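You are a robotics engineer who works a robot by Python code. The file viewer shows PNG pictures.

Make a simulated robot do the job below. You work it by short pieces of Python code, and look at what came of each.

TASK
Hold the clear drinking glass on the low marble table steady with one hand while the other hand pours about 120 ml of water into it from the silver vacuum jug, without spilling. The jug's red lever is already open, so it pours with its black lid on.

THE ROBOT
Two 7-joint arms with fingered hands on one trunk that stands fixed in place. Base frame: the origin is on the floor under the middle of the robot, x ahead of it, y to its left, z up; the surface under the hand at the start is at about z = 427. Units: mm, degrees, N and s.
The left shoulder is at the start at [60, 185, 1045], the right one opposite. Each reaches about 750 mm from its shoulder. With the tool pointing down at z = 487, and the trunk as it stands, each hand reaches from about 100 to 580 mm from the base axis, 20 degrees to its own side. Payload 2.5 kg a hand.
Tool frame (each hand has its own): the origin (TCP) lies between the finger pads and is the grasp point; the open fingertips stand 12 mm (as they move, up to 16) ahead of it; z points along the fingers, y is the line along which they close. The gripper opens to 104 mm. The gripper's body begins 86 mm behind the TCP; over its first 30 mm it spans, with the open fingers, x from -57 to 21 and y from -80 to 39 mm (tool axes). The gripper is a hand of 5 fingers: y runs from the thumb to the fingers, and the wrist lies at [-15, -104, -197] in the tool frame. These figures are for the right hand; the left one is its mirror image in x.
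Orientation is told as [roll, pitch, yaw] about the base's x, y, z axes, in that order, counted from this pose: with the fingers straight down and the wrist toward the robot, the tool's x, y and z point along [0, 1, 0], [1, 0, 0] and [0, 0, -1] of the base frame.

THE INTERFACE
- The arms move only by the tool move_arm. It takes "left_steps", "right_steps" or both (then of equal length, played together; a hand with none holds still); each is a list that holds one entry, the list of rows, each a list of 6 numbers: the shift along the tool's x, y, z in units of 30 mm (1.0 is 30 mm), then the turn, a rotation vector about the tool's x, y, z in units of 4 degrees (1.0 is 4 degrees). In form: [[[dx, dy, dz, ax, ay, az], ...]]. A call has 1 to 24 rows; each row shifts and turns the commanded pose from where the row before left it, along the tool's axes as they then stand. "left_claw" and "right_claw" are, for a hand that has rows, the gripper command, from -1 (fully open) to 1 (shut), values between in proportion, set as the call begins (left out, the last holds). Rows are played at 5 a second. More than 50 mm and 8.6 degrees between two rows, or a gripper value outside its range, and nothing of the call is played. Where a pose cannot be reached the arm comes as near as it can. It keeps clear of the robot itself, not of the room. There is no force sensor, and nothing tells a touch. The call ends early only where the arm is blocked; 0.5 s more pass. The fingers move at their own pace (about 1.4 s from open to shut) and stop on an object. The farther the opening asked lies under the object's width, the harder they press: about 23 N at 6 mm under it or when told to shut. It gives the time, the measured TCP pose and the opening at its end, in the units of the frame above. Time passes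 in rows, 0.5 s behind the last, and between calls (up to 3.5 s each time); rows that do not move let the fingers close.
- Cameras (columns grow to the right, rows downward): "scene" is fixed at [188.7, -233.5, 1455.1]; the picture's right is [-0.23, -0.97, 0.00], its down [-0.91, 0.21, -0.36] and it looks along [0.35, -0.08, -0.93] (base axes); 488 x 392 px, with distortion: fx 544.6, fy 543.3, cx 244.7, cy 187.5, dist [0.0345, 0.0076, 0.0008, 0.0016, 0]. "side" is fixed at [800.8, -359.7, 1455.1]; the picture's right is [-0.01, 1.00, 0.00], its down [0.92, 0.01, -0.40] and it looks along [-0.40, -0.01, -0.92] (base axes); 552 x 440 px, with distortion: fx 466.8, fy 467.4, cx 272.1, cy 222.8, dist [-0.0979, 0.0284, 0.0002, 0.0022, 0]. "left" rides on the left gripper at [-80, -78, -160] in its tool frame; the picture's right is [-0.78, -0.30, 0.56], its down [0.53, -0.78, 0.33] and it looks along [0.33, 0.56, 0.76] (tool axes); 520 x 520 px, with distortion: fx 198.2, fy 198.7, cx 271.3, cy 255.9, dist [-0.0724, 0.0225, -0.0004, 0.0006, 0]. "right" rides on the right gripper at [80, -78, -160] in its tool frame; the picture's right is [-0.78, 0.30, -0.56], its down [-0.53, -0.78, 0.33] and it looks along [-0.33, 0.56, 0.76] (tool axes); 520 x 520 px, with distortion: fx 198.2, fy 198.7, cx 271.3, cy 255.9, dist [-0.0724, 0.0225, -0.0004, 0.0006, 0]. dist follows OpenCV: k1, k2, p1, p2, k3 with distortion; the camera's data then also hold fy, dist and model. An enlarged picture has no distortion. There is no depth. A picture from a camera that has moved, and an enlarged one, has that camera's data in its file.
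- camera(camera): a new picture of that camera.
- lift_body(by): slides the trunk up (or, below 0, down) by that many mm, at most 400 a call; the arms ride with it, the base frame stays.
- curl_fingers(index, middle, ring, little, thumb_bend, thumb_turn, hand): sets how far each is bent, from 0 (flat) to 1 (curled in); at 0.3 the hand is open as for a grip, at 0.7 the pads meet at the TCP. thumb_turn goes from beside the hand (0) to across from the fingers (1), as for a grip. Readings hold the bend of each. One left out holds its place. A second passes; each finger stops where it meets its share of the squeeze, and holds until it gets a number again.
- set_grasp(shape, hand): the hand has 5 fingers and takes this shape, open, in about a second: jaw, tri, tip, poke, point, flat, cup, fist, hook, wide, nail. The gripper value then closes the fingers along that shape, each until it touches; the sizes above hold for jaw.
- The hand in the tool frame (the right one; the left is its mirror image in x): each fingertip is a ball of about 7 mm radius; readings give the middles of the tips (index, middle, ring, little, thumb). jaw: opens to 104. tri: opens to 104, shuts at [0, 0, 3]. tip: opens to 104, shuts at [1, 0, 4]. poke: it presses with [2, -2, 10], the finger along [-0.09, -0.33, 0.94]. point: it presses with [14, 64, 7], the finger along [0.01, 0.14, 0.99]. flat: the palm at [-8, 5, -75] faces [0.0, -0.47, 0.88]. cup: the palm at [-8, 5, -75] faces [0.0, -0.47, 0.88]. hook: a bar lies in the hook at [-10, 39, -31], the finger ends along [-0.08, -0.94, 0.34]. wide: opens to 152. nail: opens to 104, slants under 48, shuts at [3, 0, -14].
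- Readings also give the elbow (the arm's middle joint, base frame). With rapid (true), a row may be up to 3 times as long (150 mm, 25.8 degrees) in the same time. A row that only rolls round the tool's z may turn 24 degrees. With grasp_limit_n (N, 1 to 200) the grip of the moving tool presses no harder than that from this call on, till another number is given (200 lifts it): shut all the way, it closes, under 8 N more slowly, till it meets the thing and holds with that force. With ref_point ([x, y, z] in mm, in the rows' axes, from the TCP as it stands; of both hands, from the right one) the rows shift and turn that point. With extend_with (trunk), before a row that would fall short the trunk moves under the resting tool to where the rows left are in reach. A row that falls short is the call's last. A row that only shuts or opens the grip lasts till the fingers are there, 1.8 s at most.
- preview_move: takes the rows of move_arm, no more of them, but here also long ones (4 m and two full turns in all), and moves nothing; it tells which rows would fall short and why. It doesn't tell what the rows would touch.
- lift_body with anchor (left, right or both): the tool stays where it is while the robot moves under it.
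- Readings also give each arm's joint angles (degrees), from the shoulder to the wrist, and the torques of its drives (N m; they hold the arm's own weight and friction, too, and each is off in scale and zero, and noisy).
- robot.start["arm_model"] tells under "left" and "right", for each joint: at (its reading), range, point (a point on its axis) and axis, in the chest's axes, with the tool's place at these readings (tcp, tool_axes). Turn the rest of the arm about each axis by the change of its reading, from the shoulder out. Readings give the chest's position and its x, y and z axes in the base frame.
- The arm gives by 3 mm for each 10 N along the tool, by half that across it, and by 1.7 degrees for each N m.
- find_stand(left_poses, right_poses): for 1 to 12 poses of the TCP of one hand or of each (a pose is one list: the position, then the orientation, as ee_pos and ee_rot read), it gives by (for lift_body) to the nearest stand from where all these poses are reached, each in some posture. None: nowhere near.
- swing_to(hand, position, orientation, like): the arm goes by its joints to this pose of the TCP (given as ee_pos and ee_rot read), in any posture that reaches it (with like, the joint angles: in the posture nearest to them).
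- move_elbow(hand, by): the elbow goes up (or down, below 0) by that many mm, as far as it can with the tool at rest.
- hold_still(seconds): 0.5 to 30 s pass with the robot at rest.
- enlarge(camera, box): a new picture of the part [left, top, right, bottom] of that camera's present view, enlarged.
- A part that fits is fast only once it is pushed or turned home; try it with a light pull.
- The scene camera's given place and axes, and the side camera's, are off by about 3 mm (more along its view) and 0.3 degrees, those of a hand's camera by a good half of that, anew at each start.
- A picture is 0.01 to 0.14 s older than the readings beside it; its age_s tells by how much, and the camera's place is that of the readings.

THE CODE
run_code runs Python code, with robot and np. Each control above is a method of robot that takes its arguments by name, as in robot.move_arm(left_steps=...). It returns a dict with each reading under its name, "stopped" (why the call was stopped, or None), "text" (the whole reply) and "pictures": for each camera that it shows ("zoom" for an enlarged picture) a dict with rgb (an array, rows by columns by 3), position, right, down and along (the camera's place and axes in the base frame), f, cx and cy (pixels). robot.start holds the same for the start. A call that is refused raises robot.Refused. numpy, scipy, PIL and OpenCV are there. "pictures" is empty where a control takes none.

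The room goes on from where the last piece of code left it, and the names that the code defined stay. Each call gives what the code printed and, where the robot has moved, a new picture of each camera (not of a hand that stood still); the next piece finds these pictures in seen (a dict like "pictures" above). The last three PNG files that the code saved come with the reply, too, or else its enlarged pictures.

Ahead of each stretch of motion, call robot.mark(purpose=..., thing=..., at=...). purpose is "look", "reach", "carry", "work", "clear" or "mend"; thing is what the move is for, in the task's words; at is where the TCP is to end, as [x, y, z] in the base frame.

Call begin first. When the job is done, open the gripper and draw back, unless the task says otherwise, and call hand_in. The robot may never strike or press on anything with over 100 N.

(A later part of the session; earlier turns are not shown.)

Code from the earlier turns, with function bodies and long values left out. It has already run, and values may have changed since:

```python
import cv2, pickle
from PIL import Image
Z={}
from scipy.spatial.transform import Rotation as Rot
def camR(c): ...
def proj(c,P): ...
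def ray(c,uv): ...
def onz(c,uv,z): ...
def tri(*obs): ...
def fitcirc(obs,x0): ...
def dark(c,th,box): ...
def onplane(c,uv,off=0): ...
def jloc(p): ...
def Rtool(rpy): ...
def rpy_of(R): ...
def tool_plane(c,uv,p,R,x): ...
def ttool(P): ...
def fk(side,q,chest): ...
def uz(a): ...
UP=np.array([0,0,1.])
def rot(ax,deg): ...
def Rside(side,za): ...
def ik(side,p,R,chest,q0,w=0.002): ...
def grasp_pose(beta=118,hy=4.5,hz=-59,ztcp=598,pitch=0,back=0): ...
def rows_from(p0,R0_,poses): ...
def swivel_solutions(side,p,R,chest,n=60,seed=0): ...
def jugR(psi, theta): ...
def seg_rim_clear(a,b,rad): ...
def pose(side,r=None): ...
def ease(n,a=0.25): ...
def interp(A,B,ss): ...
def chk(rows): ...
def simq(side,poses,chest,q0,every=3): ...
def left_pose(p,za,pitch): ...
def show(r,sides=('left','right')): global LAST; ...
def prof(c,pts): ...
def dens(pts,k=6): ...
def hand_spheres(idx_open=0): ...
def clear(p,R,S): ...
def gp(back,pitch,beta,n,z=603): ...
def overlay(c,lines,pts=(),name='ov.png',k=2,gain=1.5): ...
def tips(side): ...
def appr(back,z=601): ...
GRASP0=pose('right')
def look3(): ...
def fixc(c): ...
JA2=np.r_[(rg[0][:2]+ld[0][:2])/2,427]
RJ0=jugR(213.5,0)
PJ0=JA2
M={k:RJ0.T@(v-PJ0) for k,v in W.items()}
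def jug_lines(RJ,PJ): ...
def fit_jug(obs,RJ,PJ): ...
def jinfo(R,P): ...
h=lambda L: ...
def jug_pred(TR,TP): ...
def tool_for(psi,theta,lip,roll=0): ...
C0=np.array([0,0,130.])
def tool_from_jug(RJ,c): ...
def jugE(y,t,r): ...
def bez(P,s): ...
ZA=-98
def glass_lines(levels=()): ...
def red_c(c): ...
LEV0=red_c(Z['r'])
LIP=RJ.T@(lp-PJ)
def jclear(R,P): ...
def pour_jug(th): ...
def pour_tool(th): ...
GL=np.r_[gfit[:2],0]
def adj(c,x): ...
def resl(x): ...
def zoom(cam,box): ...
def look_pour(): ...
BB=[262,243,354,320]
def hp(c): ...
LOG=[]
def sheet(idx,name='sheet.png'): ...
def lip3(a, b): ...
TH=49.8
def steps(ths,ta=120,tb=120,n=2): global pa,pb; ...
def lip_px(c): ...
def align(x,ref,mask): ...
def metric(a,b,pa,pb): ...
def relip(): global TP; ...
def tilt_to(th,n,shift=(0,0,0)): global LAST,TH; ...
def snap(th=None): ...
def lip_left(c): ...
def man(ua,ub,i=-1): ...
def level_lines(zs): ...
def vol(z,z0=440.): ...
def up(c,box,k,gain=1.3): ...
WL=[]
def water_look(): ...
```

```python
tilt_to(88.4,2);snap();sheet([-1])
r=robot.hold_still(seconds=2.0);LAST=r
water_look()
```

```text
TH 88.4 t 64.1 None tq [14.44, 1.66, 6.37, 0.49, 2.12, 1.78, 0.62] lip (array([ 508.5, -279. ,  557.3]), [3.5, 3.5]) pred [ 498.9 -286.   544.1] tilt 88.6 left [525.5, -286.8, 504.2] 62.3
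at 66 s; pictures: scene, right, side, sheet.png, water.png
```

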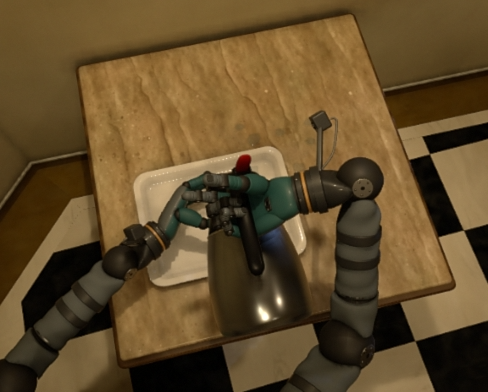

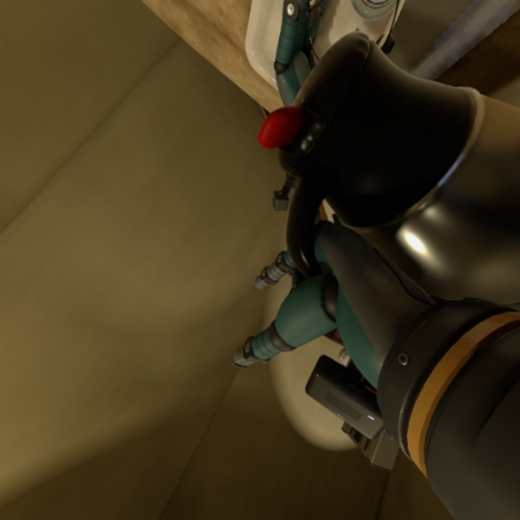

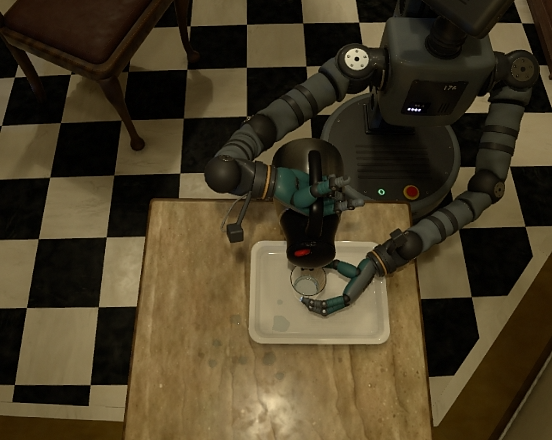

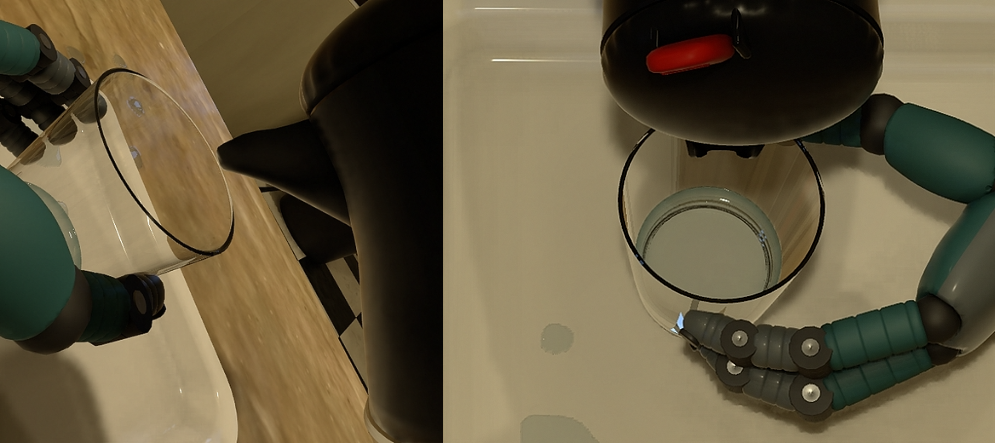

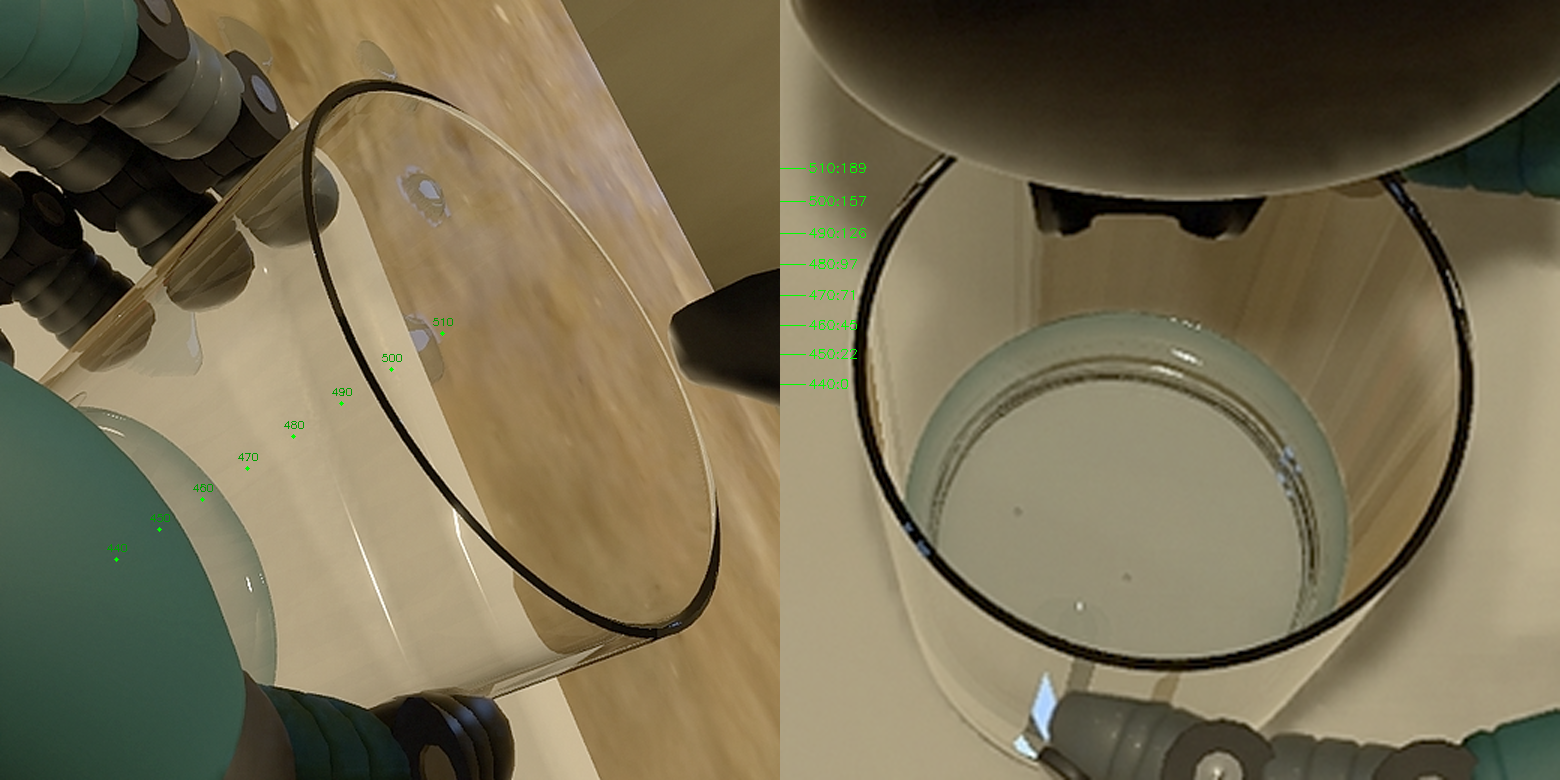

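```python
from scipy.ndimage import map_coordinates
def level_side(b,plot=False):
    x=cv2.GaussianBlur(b['rgb'].astype(np.float32),(0,0),0.8);ch_=(x[...,0]-x[...,2])/(x[...,0]+x[...,2]+1);g=x.mean(2)
    an=np.radians(np.arange(105,215,2.));zs=np.arange(452,503,0.5);sc=[]
    for z in zs:
        v=[]
        for dz in (-2,2):
            r_=25.9+(z+dz-440)*(35.2-25.9)/96.5;q=proj(b,GL+np.c_[r_*np.cos(an),r_*np.sin(an),np.full(len(an),z+dz)])
            v.append((map_coordinates(ch_,[q[:,1],q[:,0]],order=1),map_coordinates(g,[q[:,1],q[:,0]],order=1)))
        ok=(v[0][1]>50)&(v[1][1]>50);sc.append(np.mean(np.clip(v[1][0]-v[0][0],-0.1,0.1)[ok]) if ok.sum()>8 else 0)
    i=int(np.argmax(sc));return zs[i],round(float(sc[i]),3)
import time;t0=time.time()
for b in [LOG[-3][3],LOG[-2][3],WL[0][1],LOG[-1][3],WL[1][1]]: print(level_side(b))
print(time.time()-t0)
water_look();print(level_side(WL[-1][1]))
```

```text
(np.float64(464.5), 0.014)
(np.float64(452.0), 0.015)
(np.float64(462.0), 0.071)
(np.float64(462.5), 0.093)
(np.float64(465.0), 0.097)
0.0818319320678711
(np.float64(465.0), 0.097)
at 66 s; pictures: water.png
```

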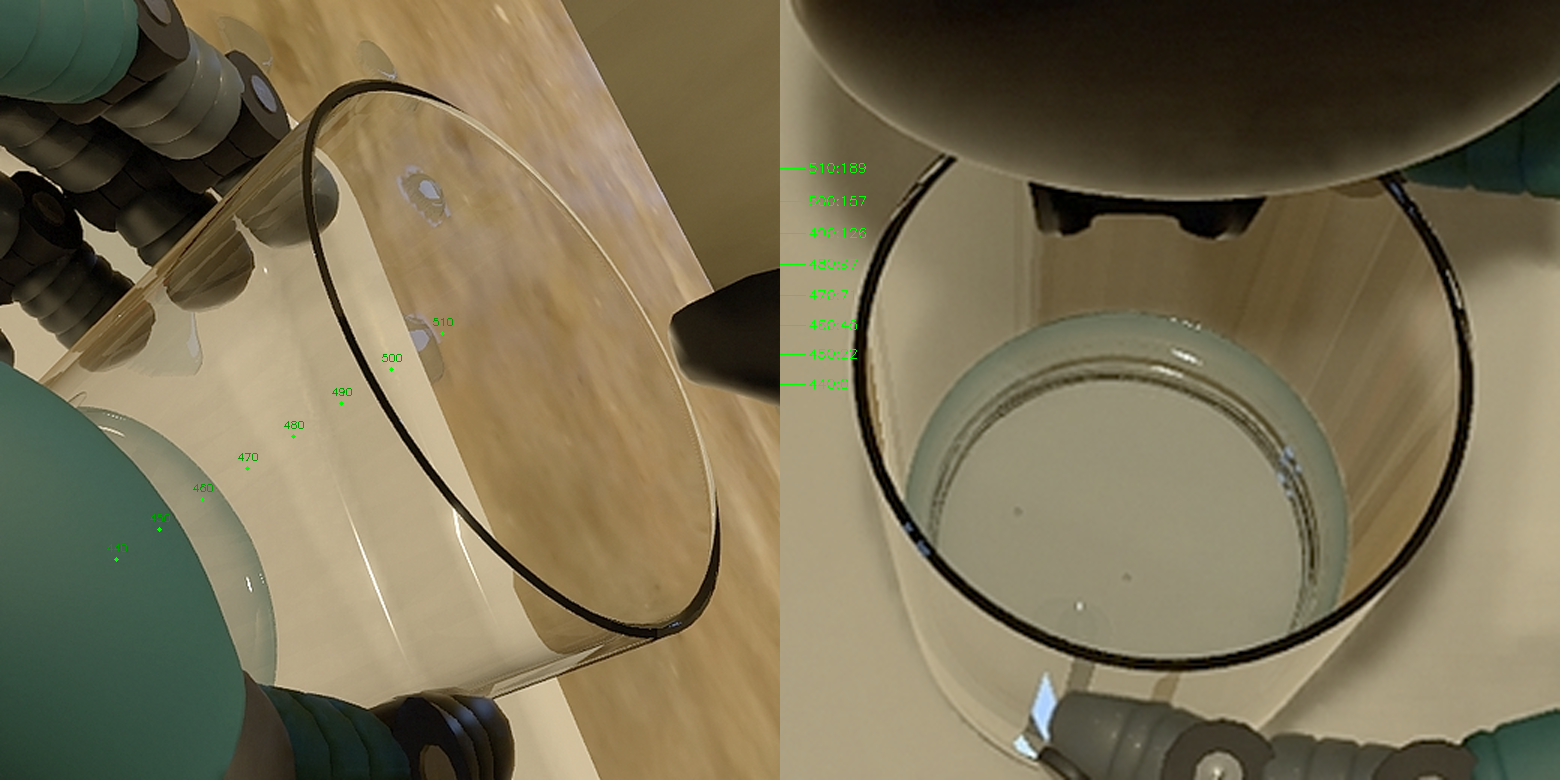

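```python
HIST=[]
def pour_step(d,zstop=487.5,maxn=14,shift=(0,0,0)):
    global LAST
    tilt_to(TH+d,2,shift);prev=None;calm=0
    for i in range(maxn):
        b=zoom('side',BB);z,sc=level_side(b);t=LAST['t'];HIST.append((t,TH,z,sc,b))
        rate=0 if prev is None else max(0,(z-prev[1])/max(t-prev[0],0.3))
        print(t,TH,z,sc,round(vol(z)),'rate',round(rate,1))
        if sc>0.03 and z+rate*0.55>=zstop:
            tilt_to(TH-6,2);print('tilted back');return True
        calm=calm+1 if (prev is not None and z-prev[1]<=0.01) else 0
        if calm>=2: return False
        prev=(t,z);LAST=robot.hold_still(seconds=0.5)
    tilt_to(TH-1.5,1);return False
done=pour_step(1.3,shift=(-1,0,0))
Image.fromarray(np.hstack([x[4]['rgb'][100:330,160:400] for x in HIST[-6:]])).save('hist.png')
water_look();print(level_side(WL[-1][1]))
```

```text
66.9 89.7 466.5 0.088 62 rate 0
67.9 89.7 470.0 0.098 71 rate 3.5
69.0 89.7 473.5 0.09 80 rate 3.2
70.1 89.7 476.5 0.098 88 rate 2.7
71.2 89.7 479.5 0.096 96 rate 2.7
71.9 89.7 481.5 0.096 102 rate 2.9
73.0 89.7 483.5 0.096 107 rate 1.8
74.1 89.7 486.5 0.095 116 rate 2.7
tilted back
(np.float64(488.0), 0.095)
at 76 s; pictures: scene, right, side, hist.png, water.png
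```

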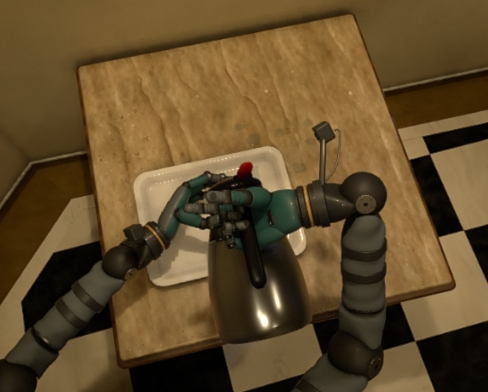

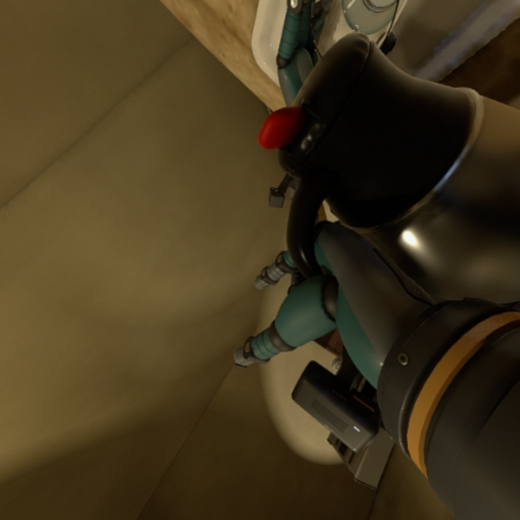

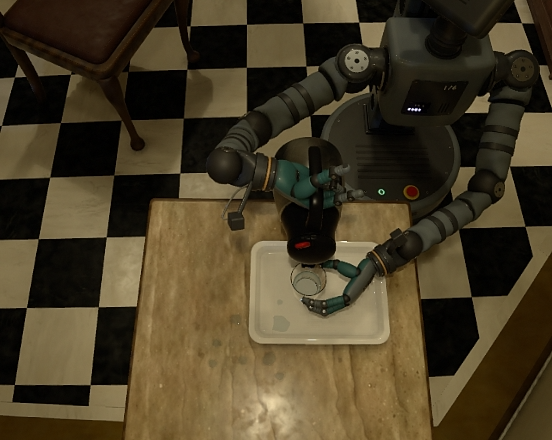

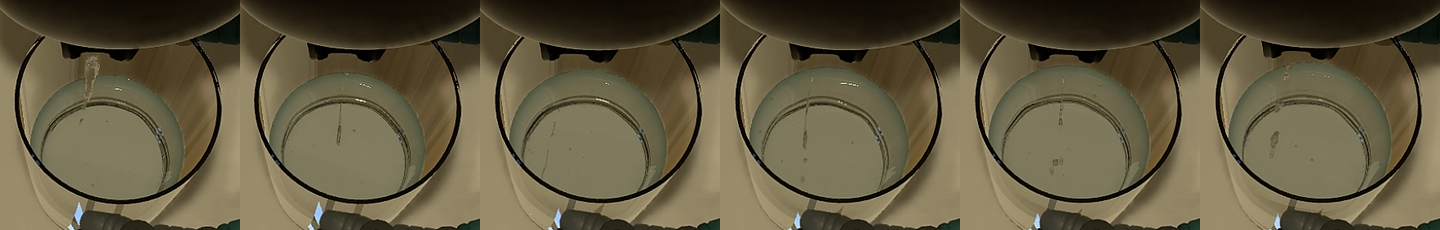

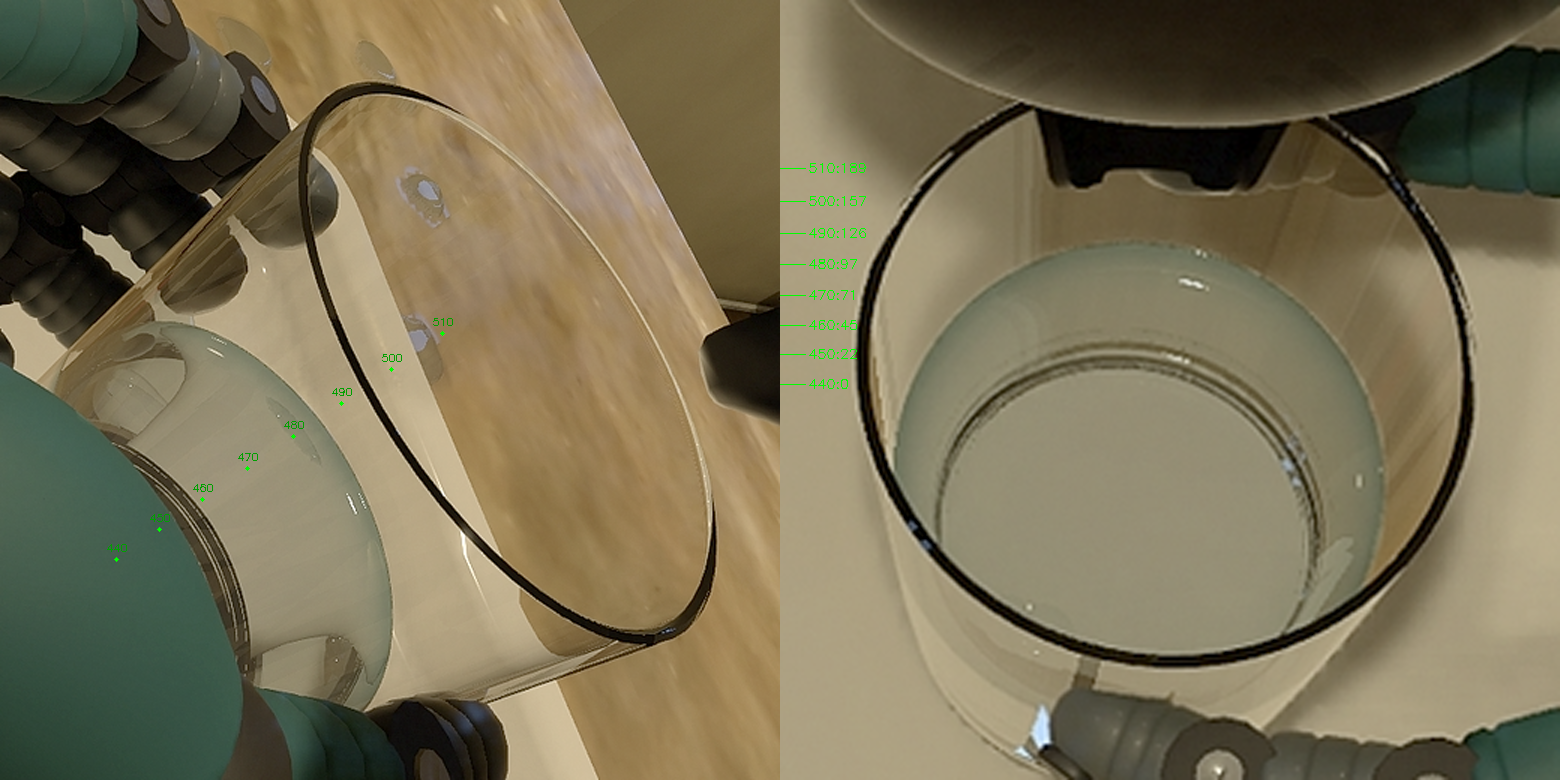

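```python
show(LAST)
cur=pose('right')
TRs=np.array([[-18.7,86.8,-46.1],[-0.7,46.8,88.4],[98.2,16.9,-8.2]])/100;U,_,Vt=np.linalg.svd(TRs);TRs=U@Vt;TPs=np.array([-138.5,53.7,175.8])   # sagged grip, as carried
Ract=jugE(1.5,TH-4,1);Pact=np.array([507.,-289,552])-Ract@LIP;TRn=Ract.T@cur[1];TPn=Ract.T@(cur[0]-Pact)   # grip as now
end=(np.array([238.,-215,712]),Rtool([86,-5,20]))
ctrl=[cur[0],cur[0]+np.array([-70,0,5]),np.array([285,-220,760.]),end[0]]
ss=ease(18,0.25);o=interp(cur,end,ss);ps=[(bez(ctrl,s),x[1]) for s,x in zip(ss,o)]
for p,R in ps:
    out=[]
    for T1,T2 in ((TRn,TPn),(TRs,TPs)):
        Rj=R@T1.T;Pj=p-Rj@T2;out+=[round(Rot.from_matrix(Rj).as_euler('ZYX',degrees=True)[1]),np.round(Rj@LIP+Pj),jclear(Rj,Pj)]
    print(p,*out)
rr=rows_from(*cur,ps);print(chk(rr));print(robot.preview_move(right_steps=[rr])['text'])
```

```text
t 75.9 stopped None chest [2.3, -2.4, 632.6]
left [525.4, -286.8, 504.3] [-81.4, 3.2, -7.4] w 61.8 q [60.4, -8.0, -64.1, 58.5, 62.2, -15.8, 74.3] elb [296.8, 129.0, 511.0]
   tq [11.61, -4.71, 4.16, 5.34, 0.08, 1.92, -0.05] bend [0.45, 0.46, 0.47, 0.5, 0.47, 1.0] tips [[-6.3, 38.9, 3.7], [12.0, 39.2, 4.6], [27.4, 37.8, -0.1], [43.2, 35.6, -11.8], [0.1, -38.8, 2.9]]
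right [433.2, -226.1, 754.3] [172.4, 65.6, 78.8] w 54.7 q [70.8, 57.7, -20.7, 72.8, 137.1, -99.3, 130.0] elb [209.9, -410.1, 603.6]
   tq [12.67, 2.71, 6.81, 0.33, 2.14, 1.79, 0.55] bend [0.62, 0.98, 1.0, 0.84, 0.34, 0.98] tips [[7.6, 10.1, 5.7], [-10.9, -5.1, -54.2], [-23.7, -8.7, -63.2], [-29.3, -20.7, -33.9], [0.6, -59.6, 2.0]]
[ 429.8 -226.1  754.5] 78 [ 509. -289.  554.] [87. 82. 17. 43.] 83 [ 453. -294.  540.] [112.  87.  35.  37.]
[ 423.2 -226.1  755. ] 75 [ 512. -290.  559.] [81. 78. 22. 49.] 85 [ 457. -295.  542.] [114.  89.  31.  36.]
[ 413.3 -225.9  755.6] 71 [ 517. -291.  568.] [74. 73. 30. 58.] 86 [ 463. -296.  546.] [116.  94.  26.  36.]
[ 400.  -225.7  756.2] 65 [ 522. -293.  580.] [65. 67. 42. 58.] 82 [ 471. -297.  553.] [105. 101.  23.  40.]
[ 385.2 -225.3  756.5] 59 [ 526. -294.  596.] [58. 59. 46. 58.] 76 [ 478. -299.  564.] [94. 98. 28. 49.]
[ 370.4 -224.7  756.5] 52 [ 528. -294.  613.] [54. 52. 48. 58.] 70 [ 484. -300.  576.] [82. 93. 38. 60.]
[ 355.7 -224.   755.9] 46 [ 529. -295.  632.] [53. 45. 49. 56.] 64 [ 489. -301.  590.] [72. 87. 52. 74.]
[ 341.2 -223.3  754.8] 40 [ 527. -295.  651.] [55. 40. 49. 54.] 57 [ 492. -302.  605.] [63. 81. 67. 85.]
[ 326.9 -222.4  753. ] 33 [ 523. -295.  672.] [59. 36. 47. 51.] 51 [ 494. -302.  622.] [59. 74. 77. 85.]
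[ 313.  -221.5  750.5] 27 [ 517. -294.  692.] [66. 41. 45. 48.] 45 [ 493. -302.  640.] [57. 68. 79. 85.]
[ 299.4 -220.5  747.1] 20 [ 509. -294.  712.] [76. 51. 42. 44.] 38 [ 491. -302.  658.] [57. 60. 79. 83.]
[ 286.4 -219.5  742.8] 14 [ 498. -292.  732.] [87. 62. 39. 39.] 32 [ 487. -301.  676.] [60. 54. 78. 79.]
[ 273.9 -218.4  737.4] 8 [ 486. -291.  751.] [99. 74. 35. 37.] 25 [ 481. -300.  694.] [66. 48. 74. 75.]
[ 262.  -217.4  731. ] 1 [ 471. -289.  769.] [111.  86.  31.  38.] 19 [ 472. -299.  712.] [73. 49. 71. 70.]
[ 252.  -216.4  724.2] -5 [ 456. -288.  784.] [117.  93.  30.  44.] 13 [ 463. -298.  727.] [81. 56. 66. 64.]
[ 244.8 -215.7  718.5] -9 [ 444. -286.  794.] [119.  98.  35.  50.] 9 [ 455. -297.  738.] [87. 62. 63. 59.]
[ 240.3 -215.2  714.2] -12 [ 435. -286.  800.] [121. 101.  40.  55.] 6 [ 449. -297.  744.] [92. 67. 60. 57.]
[ 238. -215.  712.] -13 [ 431. -285.  803.] [121. 102.  43.  57.] 5 [ 446. -296.  748.] [95. 70. 59. 56.]
(np.float64(14.8), np.float64(6.4), 18)
every row is in reach
right fingertips at the last pose, as now bent (base frame): [[245.0, -207.0, 717.0], [253.0, -269.0, 702.0], [255.0, -279.0, 690.0], [233.0, -255.0, 681.0], [183.0, -234.0, 704.0]]
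at 76 s; pictures: scene, side
```

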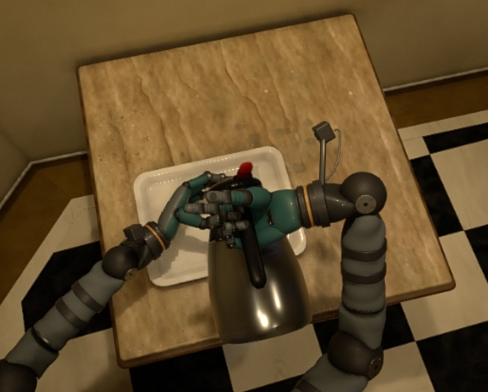

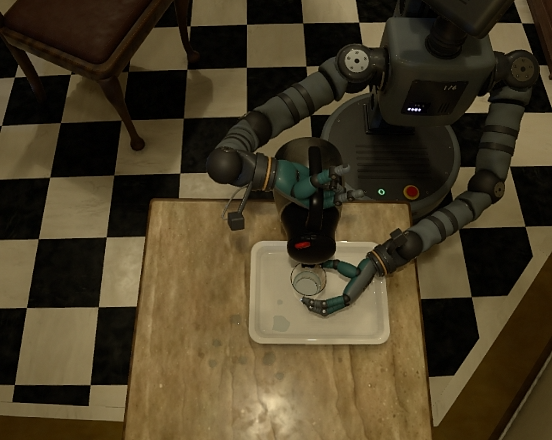

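```python
robot.mark(purpose="work",thing="silver vacuum jug",at=[float(v) for v in end[0]])
r=robot.move_arm(right_steps=[rr]);show(r)
water_look();print(level_side(WL[-1][1]))
RJp,PJp=jug_pred(TRs,TPs);jinfo(RJp,PJp)
Z['c']=zoom('side',[265,105,365,240]);Z['d']=zoom('scene',[185,185,305,345])
Z['r']=zoom('right',[270,50,520,300]);print('lever',red_c(Z['r']),LEV0)
for k in 'cd': overlay(Z[k],jug_lines(RJp,PJp),[],f'ov_{k}.png')
```

```text
t 80.5 stopped None chest [2.7, -2.7, 635.4]
left [525.3, -286.8, 504.4] [-81.4, 3.2, -7.4] w 61.8 q [60.1, -8.1, -64.2, 58.1, 63.2, -15.5, 73.1] elb [293.6, 128.0, 510.7]
   tq [11.58, -4.6, 4.16, 5.56, 0.05, 1.85, 0.0] bend [0.45, 0.46, 0.47, 0.5, 0.47, 1.0] tips [[-6.3, 38.9, 3.7], [12.0, 39.2, 4.6], [27.4, 37.8, -0.1], [43.2, 35.6, -11.8], [0.8, -38.2, 3.0]]
right [238.0, -216.3, 709.6] [86.2, -5.2, 20.0] w 54.5 q [20.5, 41.6, 50.5, 120.4, 134.5, -95.1, 67.9] elb [139.8, -377.6, 461.7]
   tq [9.24, 6.86, 3.62, 0.45, 1.05, 3.0, -1.55] bend [0.63, 1.0, 0.99, 0.91, 0.34, 0.98] tips [[7.6, 10.1, 5.7], [-10.5, -9.0, -58.1], [-23.7, -10.4, -61.0], [-24.2, -27.0, -47.4], [0.6, -59.6, 2.0]]
(np.float64(488.0), 0.093)
jug yaw,tilt,roll [-8.3  4.4 -1.3] base [ 353.  -291.3  524.9] lowest [ 421.3 -282.9  519.4] lip [ 445.6 -297.5  748.4]
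lever [ 56.  137.2] [ 96.8 135. ]
at 80 s; pictures: scene, right, side, water.png, ov_c.png, ov_d.png
```

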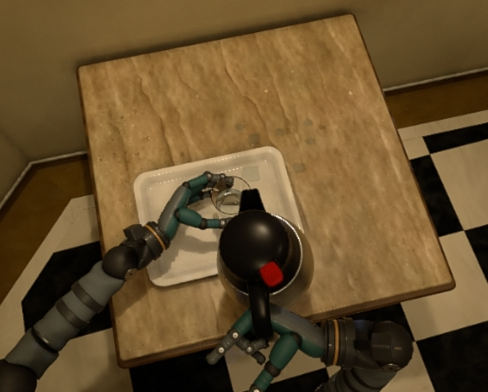

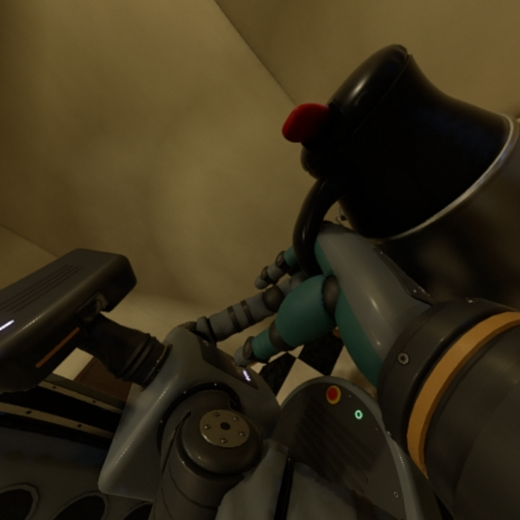

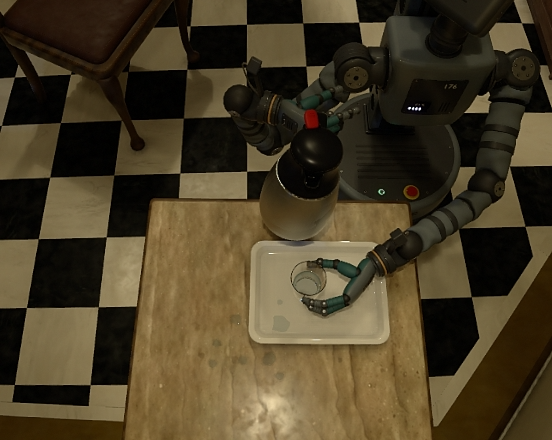

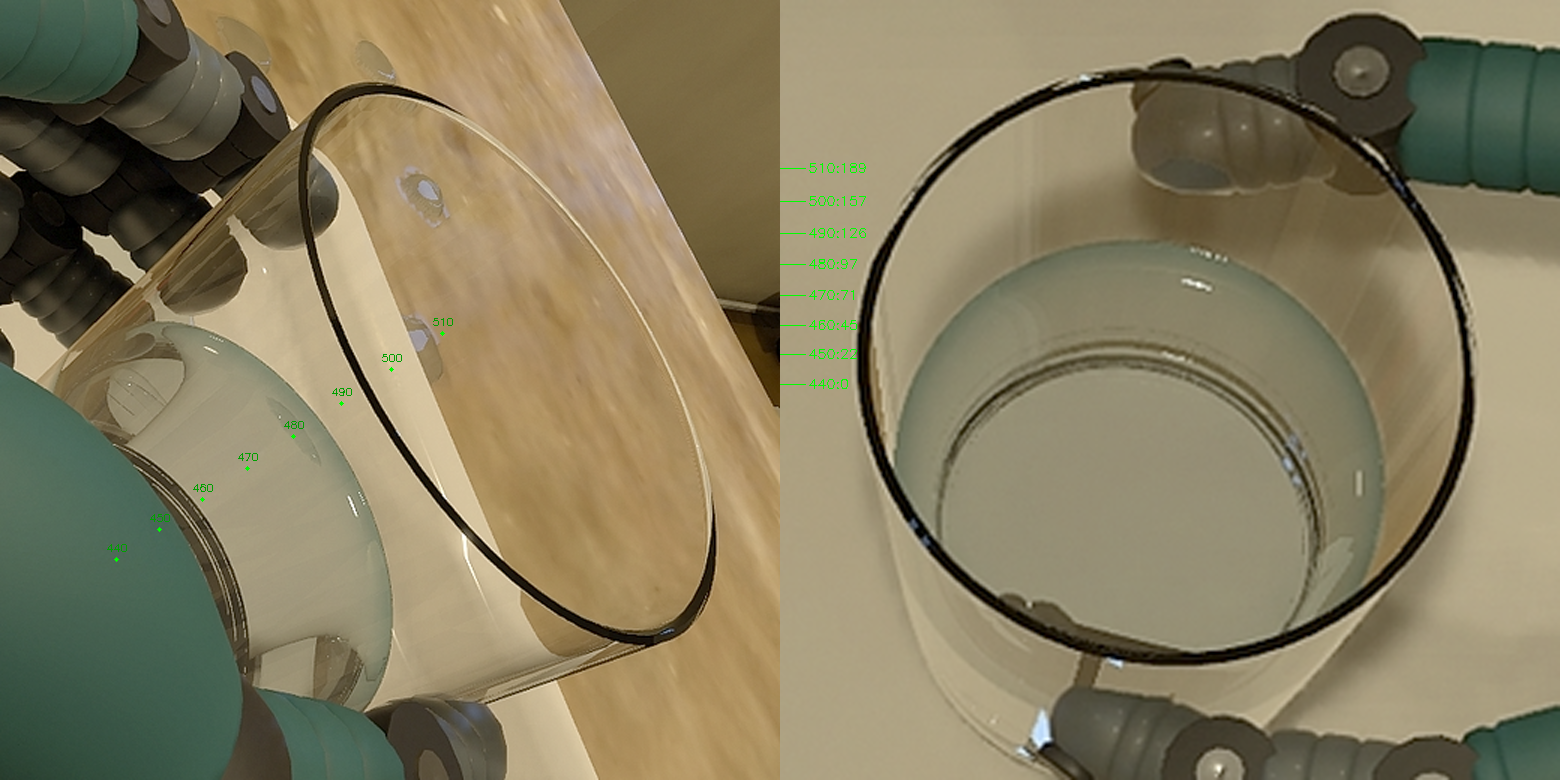

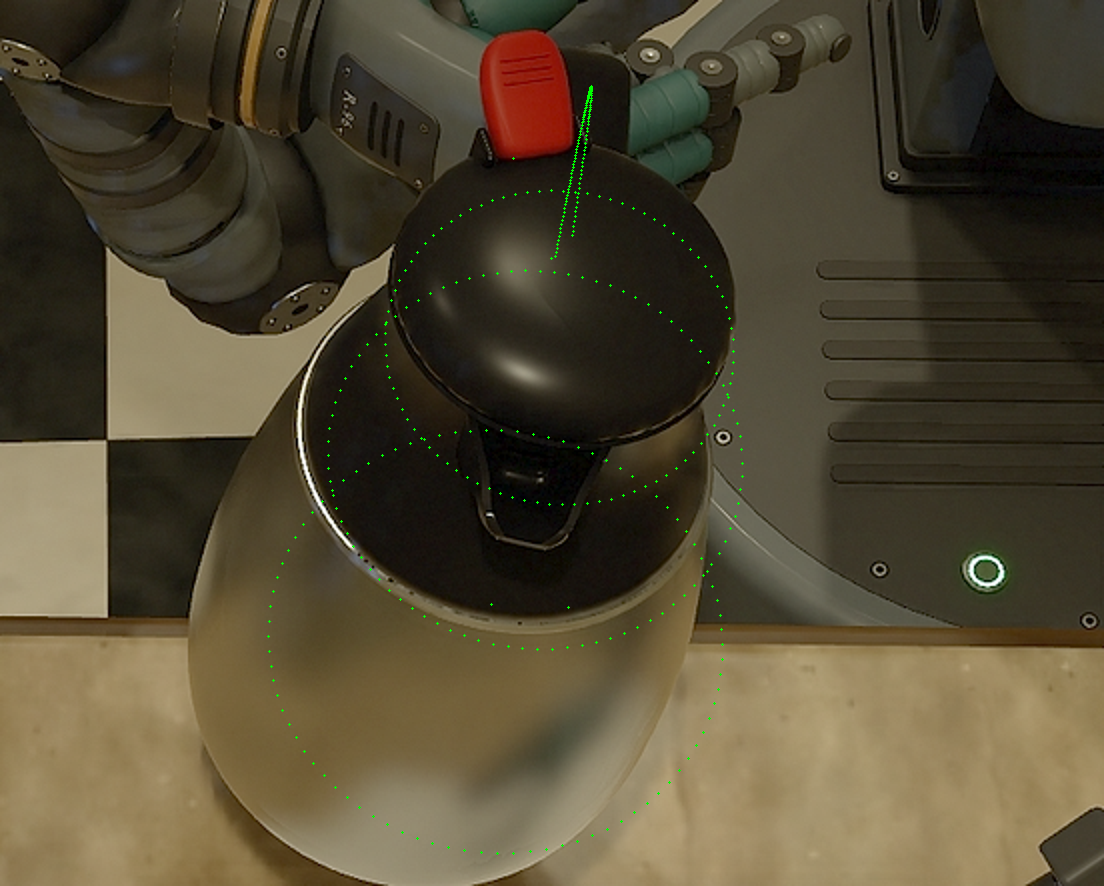

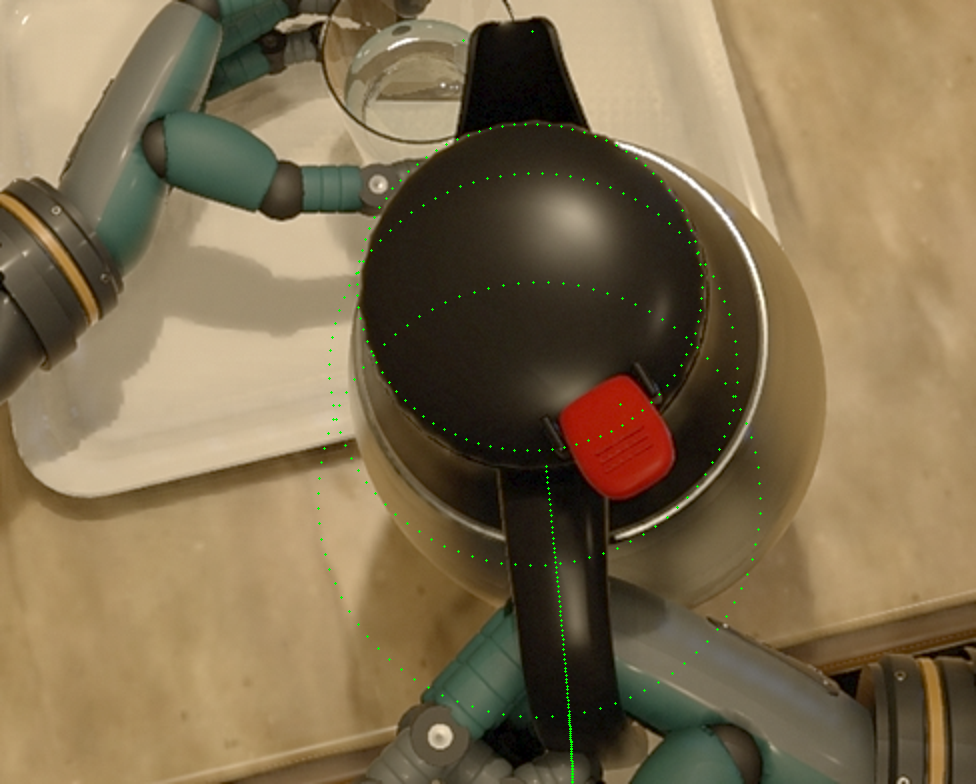

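```python
obs=[(Z['c'],'lever',red_c(Z['c'])),(Z['d'],'lever',red_c(Z['d'])),(Z['c'],'sR',h((567,538))),(Z['c'],'sL',h((488,526))),(Z['d'],'sR',h((479,26))),(Z['d'],'sL',h((549,18))),
 (Z['c'],'ring',h([(300,420),(322,345),(320,503),(390,578),(480,620),(560,628),(650,590),(708,490)])),(Z['d'],'ring',h([(764,330),(740,238),(680,172),(625,145),(745,425),(690,497),(620,537),(490,535),(420,498)])),
 (Z['c'],'lid',h([(392,280),(425,372),(540,437),(660,430),(734,310)])),(Z['d'],'lid',h([(360,300),(400,410),(490,462),(707,290)]))]
RJ,PJ,e=fit_jug(obs,RJp,PJp);print(e);jinfo(RJ,PJ)
cur=pose('right');TR=RJ.T@cur[1];TP=RJ.T@(cur[0]-PJ);print(TR*100,TP)
ch=np.array(LAST['chest position'])
for dyaw,dp in ((0,(0,0)),(5,(0,0)),(8,(-5,5)),(12,(-5,8))):
    Rj=jugE(213.5+dyaw,0,0);Pj=JA2+np.r_[dp,0];p,R=Pj+Rj@TP,Rj@TR
    q,e=ik('right',p,R,ch,np.array([67,24,-6,35,-60,-49,155.]),w=0.02);pts=fk('right',q,ch)[2]
    print(dyaw,dp,p,rpy_of(R),q,round(e,1),'wr',pts[5],'elb',pts[3],'clear',round(seg_rim_clear(pts[3],pts[5],34),0),round(seg_rim_clear(pts[5],p+R@np.array([-15,-40,-110]),38),0))
print('grasp was',GRASP0[0],rpy_of(GRASP0[1]),(RJ0.T@GRASP0[1])*100,RJ0.T@(GRASP0[0]-PJ0))
```

```text
0.6595917847825622
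jug yaw,tilt,roll [-10.   -4.7  -6.6] base [ 378.5 -318.3  540.2] lowest [ 348.1 -257.1  530.5] lip [ 438.7 -300.   773.9]
[[ -3.   86.7 -49.8]
 [-10.4  49.3  86.4]
 [ 99.4   7.7   7.5]] [-141.8   54.4  189.1]
0 (0, 0) [ 671.2 -554.2  616.1] [  94.3   -4.4 -116.9] [ 67.1  19.4  10.5  31.5 -89.4 -40.9 170. ] 4.5 wr [ 538.4 -374.1  580.9] elb [ 302.5 -278.5  555.8] clear 19.0 27.0
5 (0, 0) [ 667.8 -541.4  616.1] [  94.3   -4.4 -111.9] [ 60.4  26.5  -7.7  42.9 -63.7 -44.  164.9] 0.0 wr [ 524.2 -374.   578.2] elb [ 282.3 -303.6  533.8] clear 22.0 24.0
8 (-5, 5) [ 660.2 -528.9  616.1] [  94.3   -4.4 -108.9] [ 54.3  27.2  -4.8  53.6 -57.6 -43.6 157.5] 0.0 wr [ 508.  -369.2  578.2] elb [ 268.8 -307.3  512.1] clear 24.0 22.0
12 (-5, 8) [ 656.1 -516.1  616.1] [  94.3   -4.4 -104.9] [ 49.9  28.5  -3.8  61.2 -51.  -42.3 152.3] 0.0 wr [ 493.2 -367.4  578.2] elb [ 256.4 -313.1  498.4] clear 27.0 24.0
grasp was [ 671.  -551.2  599. ] [  87.9    1.2 -116.4] [[ -0.   86.5 -50.2]
 [  4.2  50.1  86.4]
 [ 99.9  -2.1  -3.7]] [-143.2   51.8  172. ]
at 80 s; pictures: none, as the robot has not moved
```

```python
YAWT=-146.5+8;PT=JA2+np.array([-4,8,0])
e0=Rot.from_matrix(RJ).as_euler('ZYX',degrees=True);c0=PJ+RJ@C0
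e1=np.array([YAWT,-1,-1.5]);ce=PT+UP*(130+32)
CARRY=[c0,np.array([385,-440,660]),ce+np.array([-50,35,50]),ce]
ss=ease(24,0.25);JP=[(jugE(*(e0+(e1-e0)*s)),bez(CARRY,s)) for s in ss]
pr_=[tool_from_jug(*j) for j in JP]
rr=rows_from(*pose('right'),pr_);print(chk(rr))
q=np.array(LAST['right_joint angles'])
for (R,c),(p,Rt) in list(zip(JP,pr_))[1::2]:
    b=c-R@C0;ht=b+R@M['htip'];q,e=ik('right',p,Rt,ch,q,w=0.05);pts=fk('right',q,ch)[2]
    print(b,'body-glass',round(np.hypot(*(b-GL)[:2])-76-37),'htip',ht,round(np.hypot(*(ht-GL)[:2])-50),q,'elb',pts[3],'arm-glass',round(seg_rim_clear(pts[3],pts[5],34)),round(seg_rim_clear(pts[5],p+Rt@np.array([-15,-40,-110]),38)))
curL=pose('left');sl=np.r_[np.zeros(5),ease(15,0.3),np.ones(4)]
endL=curL[0]-uz(ZA)*200+np.array([-35,0,95])
ctrl=[curL[0],curL[0]-uz(ZA)*90+UP*20,endL+np.array([25,-50,-35]),endL]
pl_=[(bez(ctrl,s),curL[1]) for s in sl];rl=rows_from(*curL,pl_);print(chk(rl),endL)
print(robot.preview_move(right_steps=[rr],left_steps=[rl])['text'])
```

```text
(np.float64(32.7), np.float64(6.6), 24)
[ 378.7 -330.6  539.3] body-glass 38 htip [ 265.1 -295.   603.3] 209 [ 19.2  41.1  52.6 120.4 131.9 -95.   67.9] elb [ 136.4 -375.   458.1] arm-glass 305 260
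[ 380.3 -356.3  537.2] body-glass 45 htip [ 273.1 -305.3  601.7] 201 [ 17.4  40.6  55.6 121.9 125.7 -93.2  68.6] elb [ 130.5 -373.9  454.5] arm-glass 313 258
[ 385.9 -392.3  533.4] body-glass 59 htip [ 292.1 -320.3  598.6] 184 [ 15.4  39.7  57.5 124.1 114.9 -89.3  69.2] elb [ 124.3 -371.   449.3] arm-glass 318 249
[ 395.6 -427.6  528.3] body-glass 76 htip [ 320.6 -336.7  594.4] 159 [ 14.1  38.5  55.8 126.2 101.  -83.1  70. ] elb [ 121.2 -366.8  444.3] arm-glass 313 230
[ 408.6 -459.4  522.2] body-glass 93 htip [ 356.1 -354.5  589.1] 130 [ 14.1  37.4  50.4 127.2  84.1 -75.5  72.5] elb [ 124.  -361.9  440.5] arm-glass 295 204
[ 424.4 -487.9  514.8] body-glass 109 htip [ 396.8 -374.3  582.6] 103 [ 17.   35.6  41.7 125.9  64.  -68.5  76.7] elb [ 137.9 -353.7  438.2] arm-glass 263 175
[ 442.2 -513.   506.2] body-glass 125 htip [ 440.8 -396.6  574.8] 86 [ 23.2  31.6  32.  121.   41.7 -63.1  80.8] elb [ 165.6 -336.2  436.9] arm-glass 219 145
[ 461.3 -534.7  496.2] body-glass 140 htip [ 485.9 -421.4  565.5] 88 [ 31.1  25.3  24.8 111.8  19.1 -56.8  83.8] elb [ 201.3 -308.5  439.7] arm-glass 168 121
[ 480.8 -553.2  484.6] body-glass 154 htip [ 530.  -448.7  554.8] 110 [ 39.9  17.8  22.1  98.   -4.  -47.3  88.2] elb [ 239.2 -275.4  452.8] arm-glass 114 103
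[ 498.7 -567.3  472.4] body-glass 166 htip [ 568.3 -475.7  543.3] 142 [ 49.9  11.4  24.8  80.  -31.1 -35.7  99.8] elb [ 274.3 -247.3  480.7] arm-glass 67 72
[ 510.  -574.9  463.4] body-glass 173 htip [ 591.5 -494.2  534.8] 166 [ 56.8  11.7  24.6  64.2 -57.8 -31.5 122.9] elb [ 291.1 -248.2  507.5] arm-glass 43 53
[ 515.  -578.   459.1] body-glass 176 htip [ 601.4 -502.8  530.7] 177 [ 60.1  13.8  21.7  55.  -70.2 -33.  137.6] elb [ 296.5 -257.1  522.7] arm-glass 36 47
(np.float64(21.2), np.float64(0.0), 24) [518.1 -88.7 599.4]
every row is in reach
left fingertips at the last pose, as now bent (base frame): [[557.0, -99.0, 602.0], [557.0, -97.0, 584.0], [556.0, -90.0, 569.0], [554.0, -76.0, 556.0], [481.0, -87.0, 599.0]]
right fingertips at the last pose, as now bent (base frame): [[667.0, -537.0, 656.0], [613.0, -500.0, 633.0], [611.0, -498.0, 621.0], [629.0, -488.0, 619.0], [685.0, -471.0, 643.0]]
at 80 s; pictures: scene, side
```

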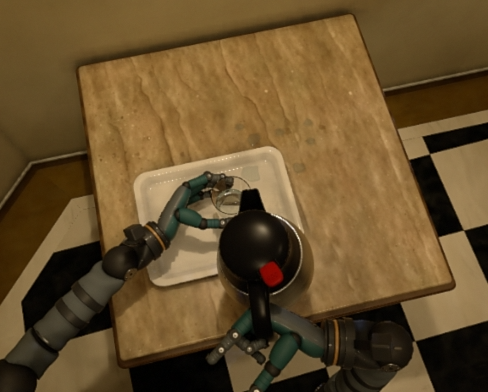

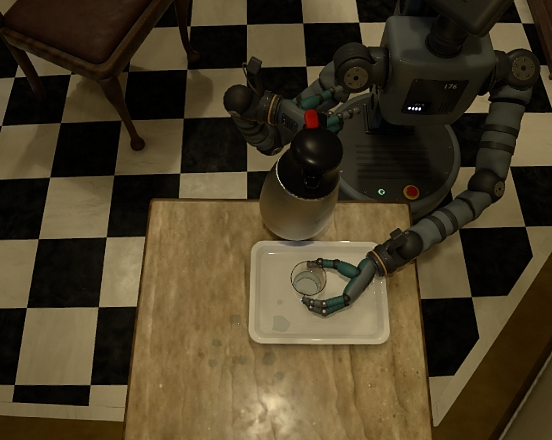

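```python
CARRY=[c0,np.array([385,-440,675]),ce+np.array([-45,30,90]),ce]
JP=[(jugE(*(e0+(e1-e0)*s)),bez(CARRY,s)) for s in ss]
pr_=[tool_from_jug(*j) for j in JP]
rr=rows_from(*pose('right'),pr_);print(chk(rr))
pv=robot.preview_move(right_steps=[rr],left_steps=[rl]);print(pv['text'])
if 'every row is in reach' in pv['text']:
    robot.mark(purpose="carry",thing="silver vacuum jug",at=[float(v) for v in pr_[-1][0]-UP*32])
    r=robot.move_arm(right_steps=[rr],left_steps=[rl],left_claw=-1.0);show(r);print(pr_[-1][0],rpy_of(pr_[-1][1]))
    LC={}
    RJp,PJp=jug_pred(TR,TP);jinfo(RJp,PJp)
    Z['a']=zoom('left',[270,215,430,375]);Z['b']=zoom('side',[95,200,265,370]);Z['c']=zoom('scene',[280,50,470,220])
    Z['r']=zoom('right',[270,50,520,300]);print('lever',red_c(Z['r']))
    for k in 'abc': overlay(Z[k],jug_lines(RJp,PJp),tips('right'),f'ov_{k}.png')
```

```text
(np.float64(32.8), np.float64(6.6), 24)
every row is in reach
left fingertips at the last pose, as now bent (base frame): [[557.0, -99.0, 602.0], [557.0, -97.0, 584.0], [556.0, -90.0, 569.0], [554.0, -76.0, 556.0], [481.0, -87.0, 599.0]]
right fingertips at the last pose, as now bent (base frame): [[667.0, -537.0, 656.0], [612.0, -500.0, 633.0], [610.0, -499.0, 621.0], [629.0, -488.0, 619.0], [685.0, -471.0, 643.0]]
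t 86.3 stopped None chest [2.2, -2.7, 635.3]
left [518.5, -88.1, 599.7] [-81.4, 3.2, -7.4] w 97.0 q [67.7, 32.3, -61.6, 95.3, 83.2, -25.9, 76.5] elb [286.5, 314.1, 554.9]
   tq [10.96, -0.49, 5.7, 2.51, 0.01, 1.62, -0.12] bend [0.3, 0.3, 0.3, 0.32, 0.35, 0.97] tips [[-5.8, 58.7, 3.1], [10.5, 58.8, 4.1], [27.8, 59.3, 0.4], [42.6, 56.5, -18.0], [-0.1, -59.2, 1.0]]
right [660.9, -526.2, 647.0] [93.5, -4.7, -108.6] w 55.2 q [58.4, 16.4, 16.0, 57.6, -65.0, -35.9, 138.6] elb [289.0, -267.7, 518.7]
   tq [18.35, 4.45, -2.76, 8.38, -2.37, 2.04, -1.45] bend [0.62, 1.0, 0.98, 0.92, 0.34, 0.98] tips [[7.6, 10.1, 5.7], [-9.9, -7.5, -58.7], [-22.9, -10.7, -59.9], [-23.5, -26.1, -50.1], [-0.2, -60.1, 1.7]]
[ 662.9 -526.4  644.2] [  92.5   -4.6 -108.7]
jug yaw,tilt,roll [-138.3   -0.6   -0.6] base [ 516.1 -579.9  460. ] lowest [ 585.  -581.6  459. ] lip [ 464.8 -631.2  690.8]
lever [ 61.7 134.6]
at 88 s; pictures: scene, right, left, side, ov_a.png, ov_b.png, ov_c.png
```

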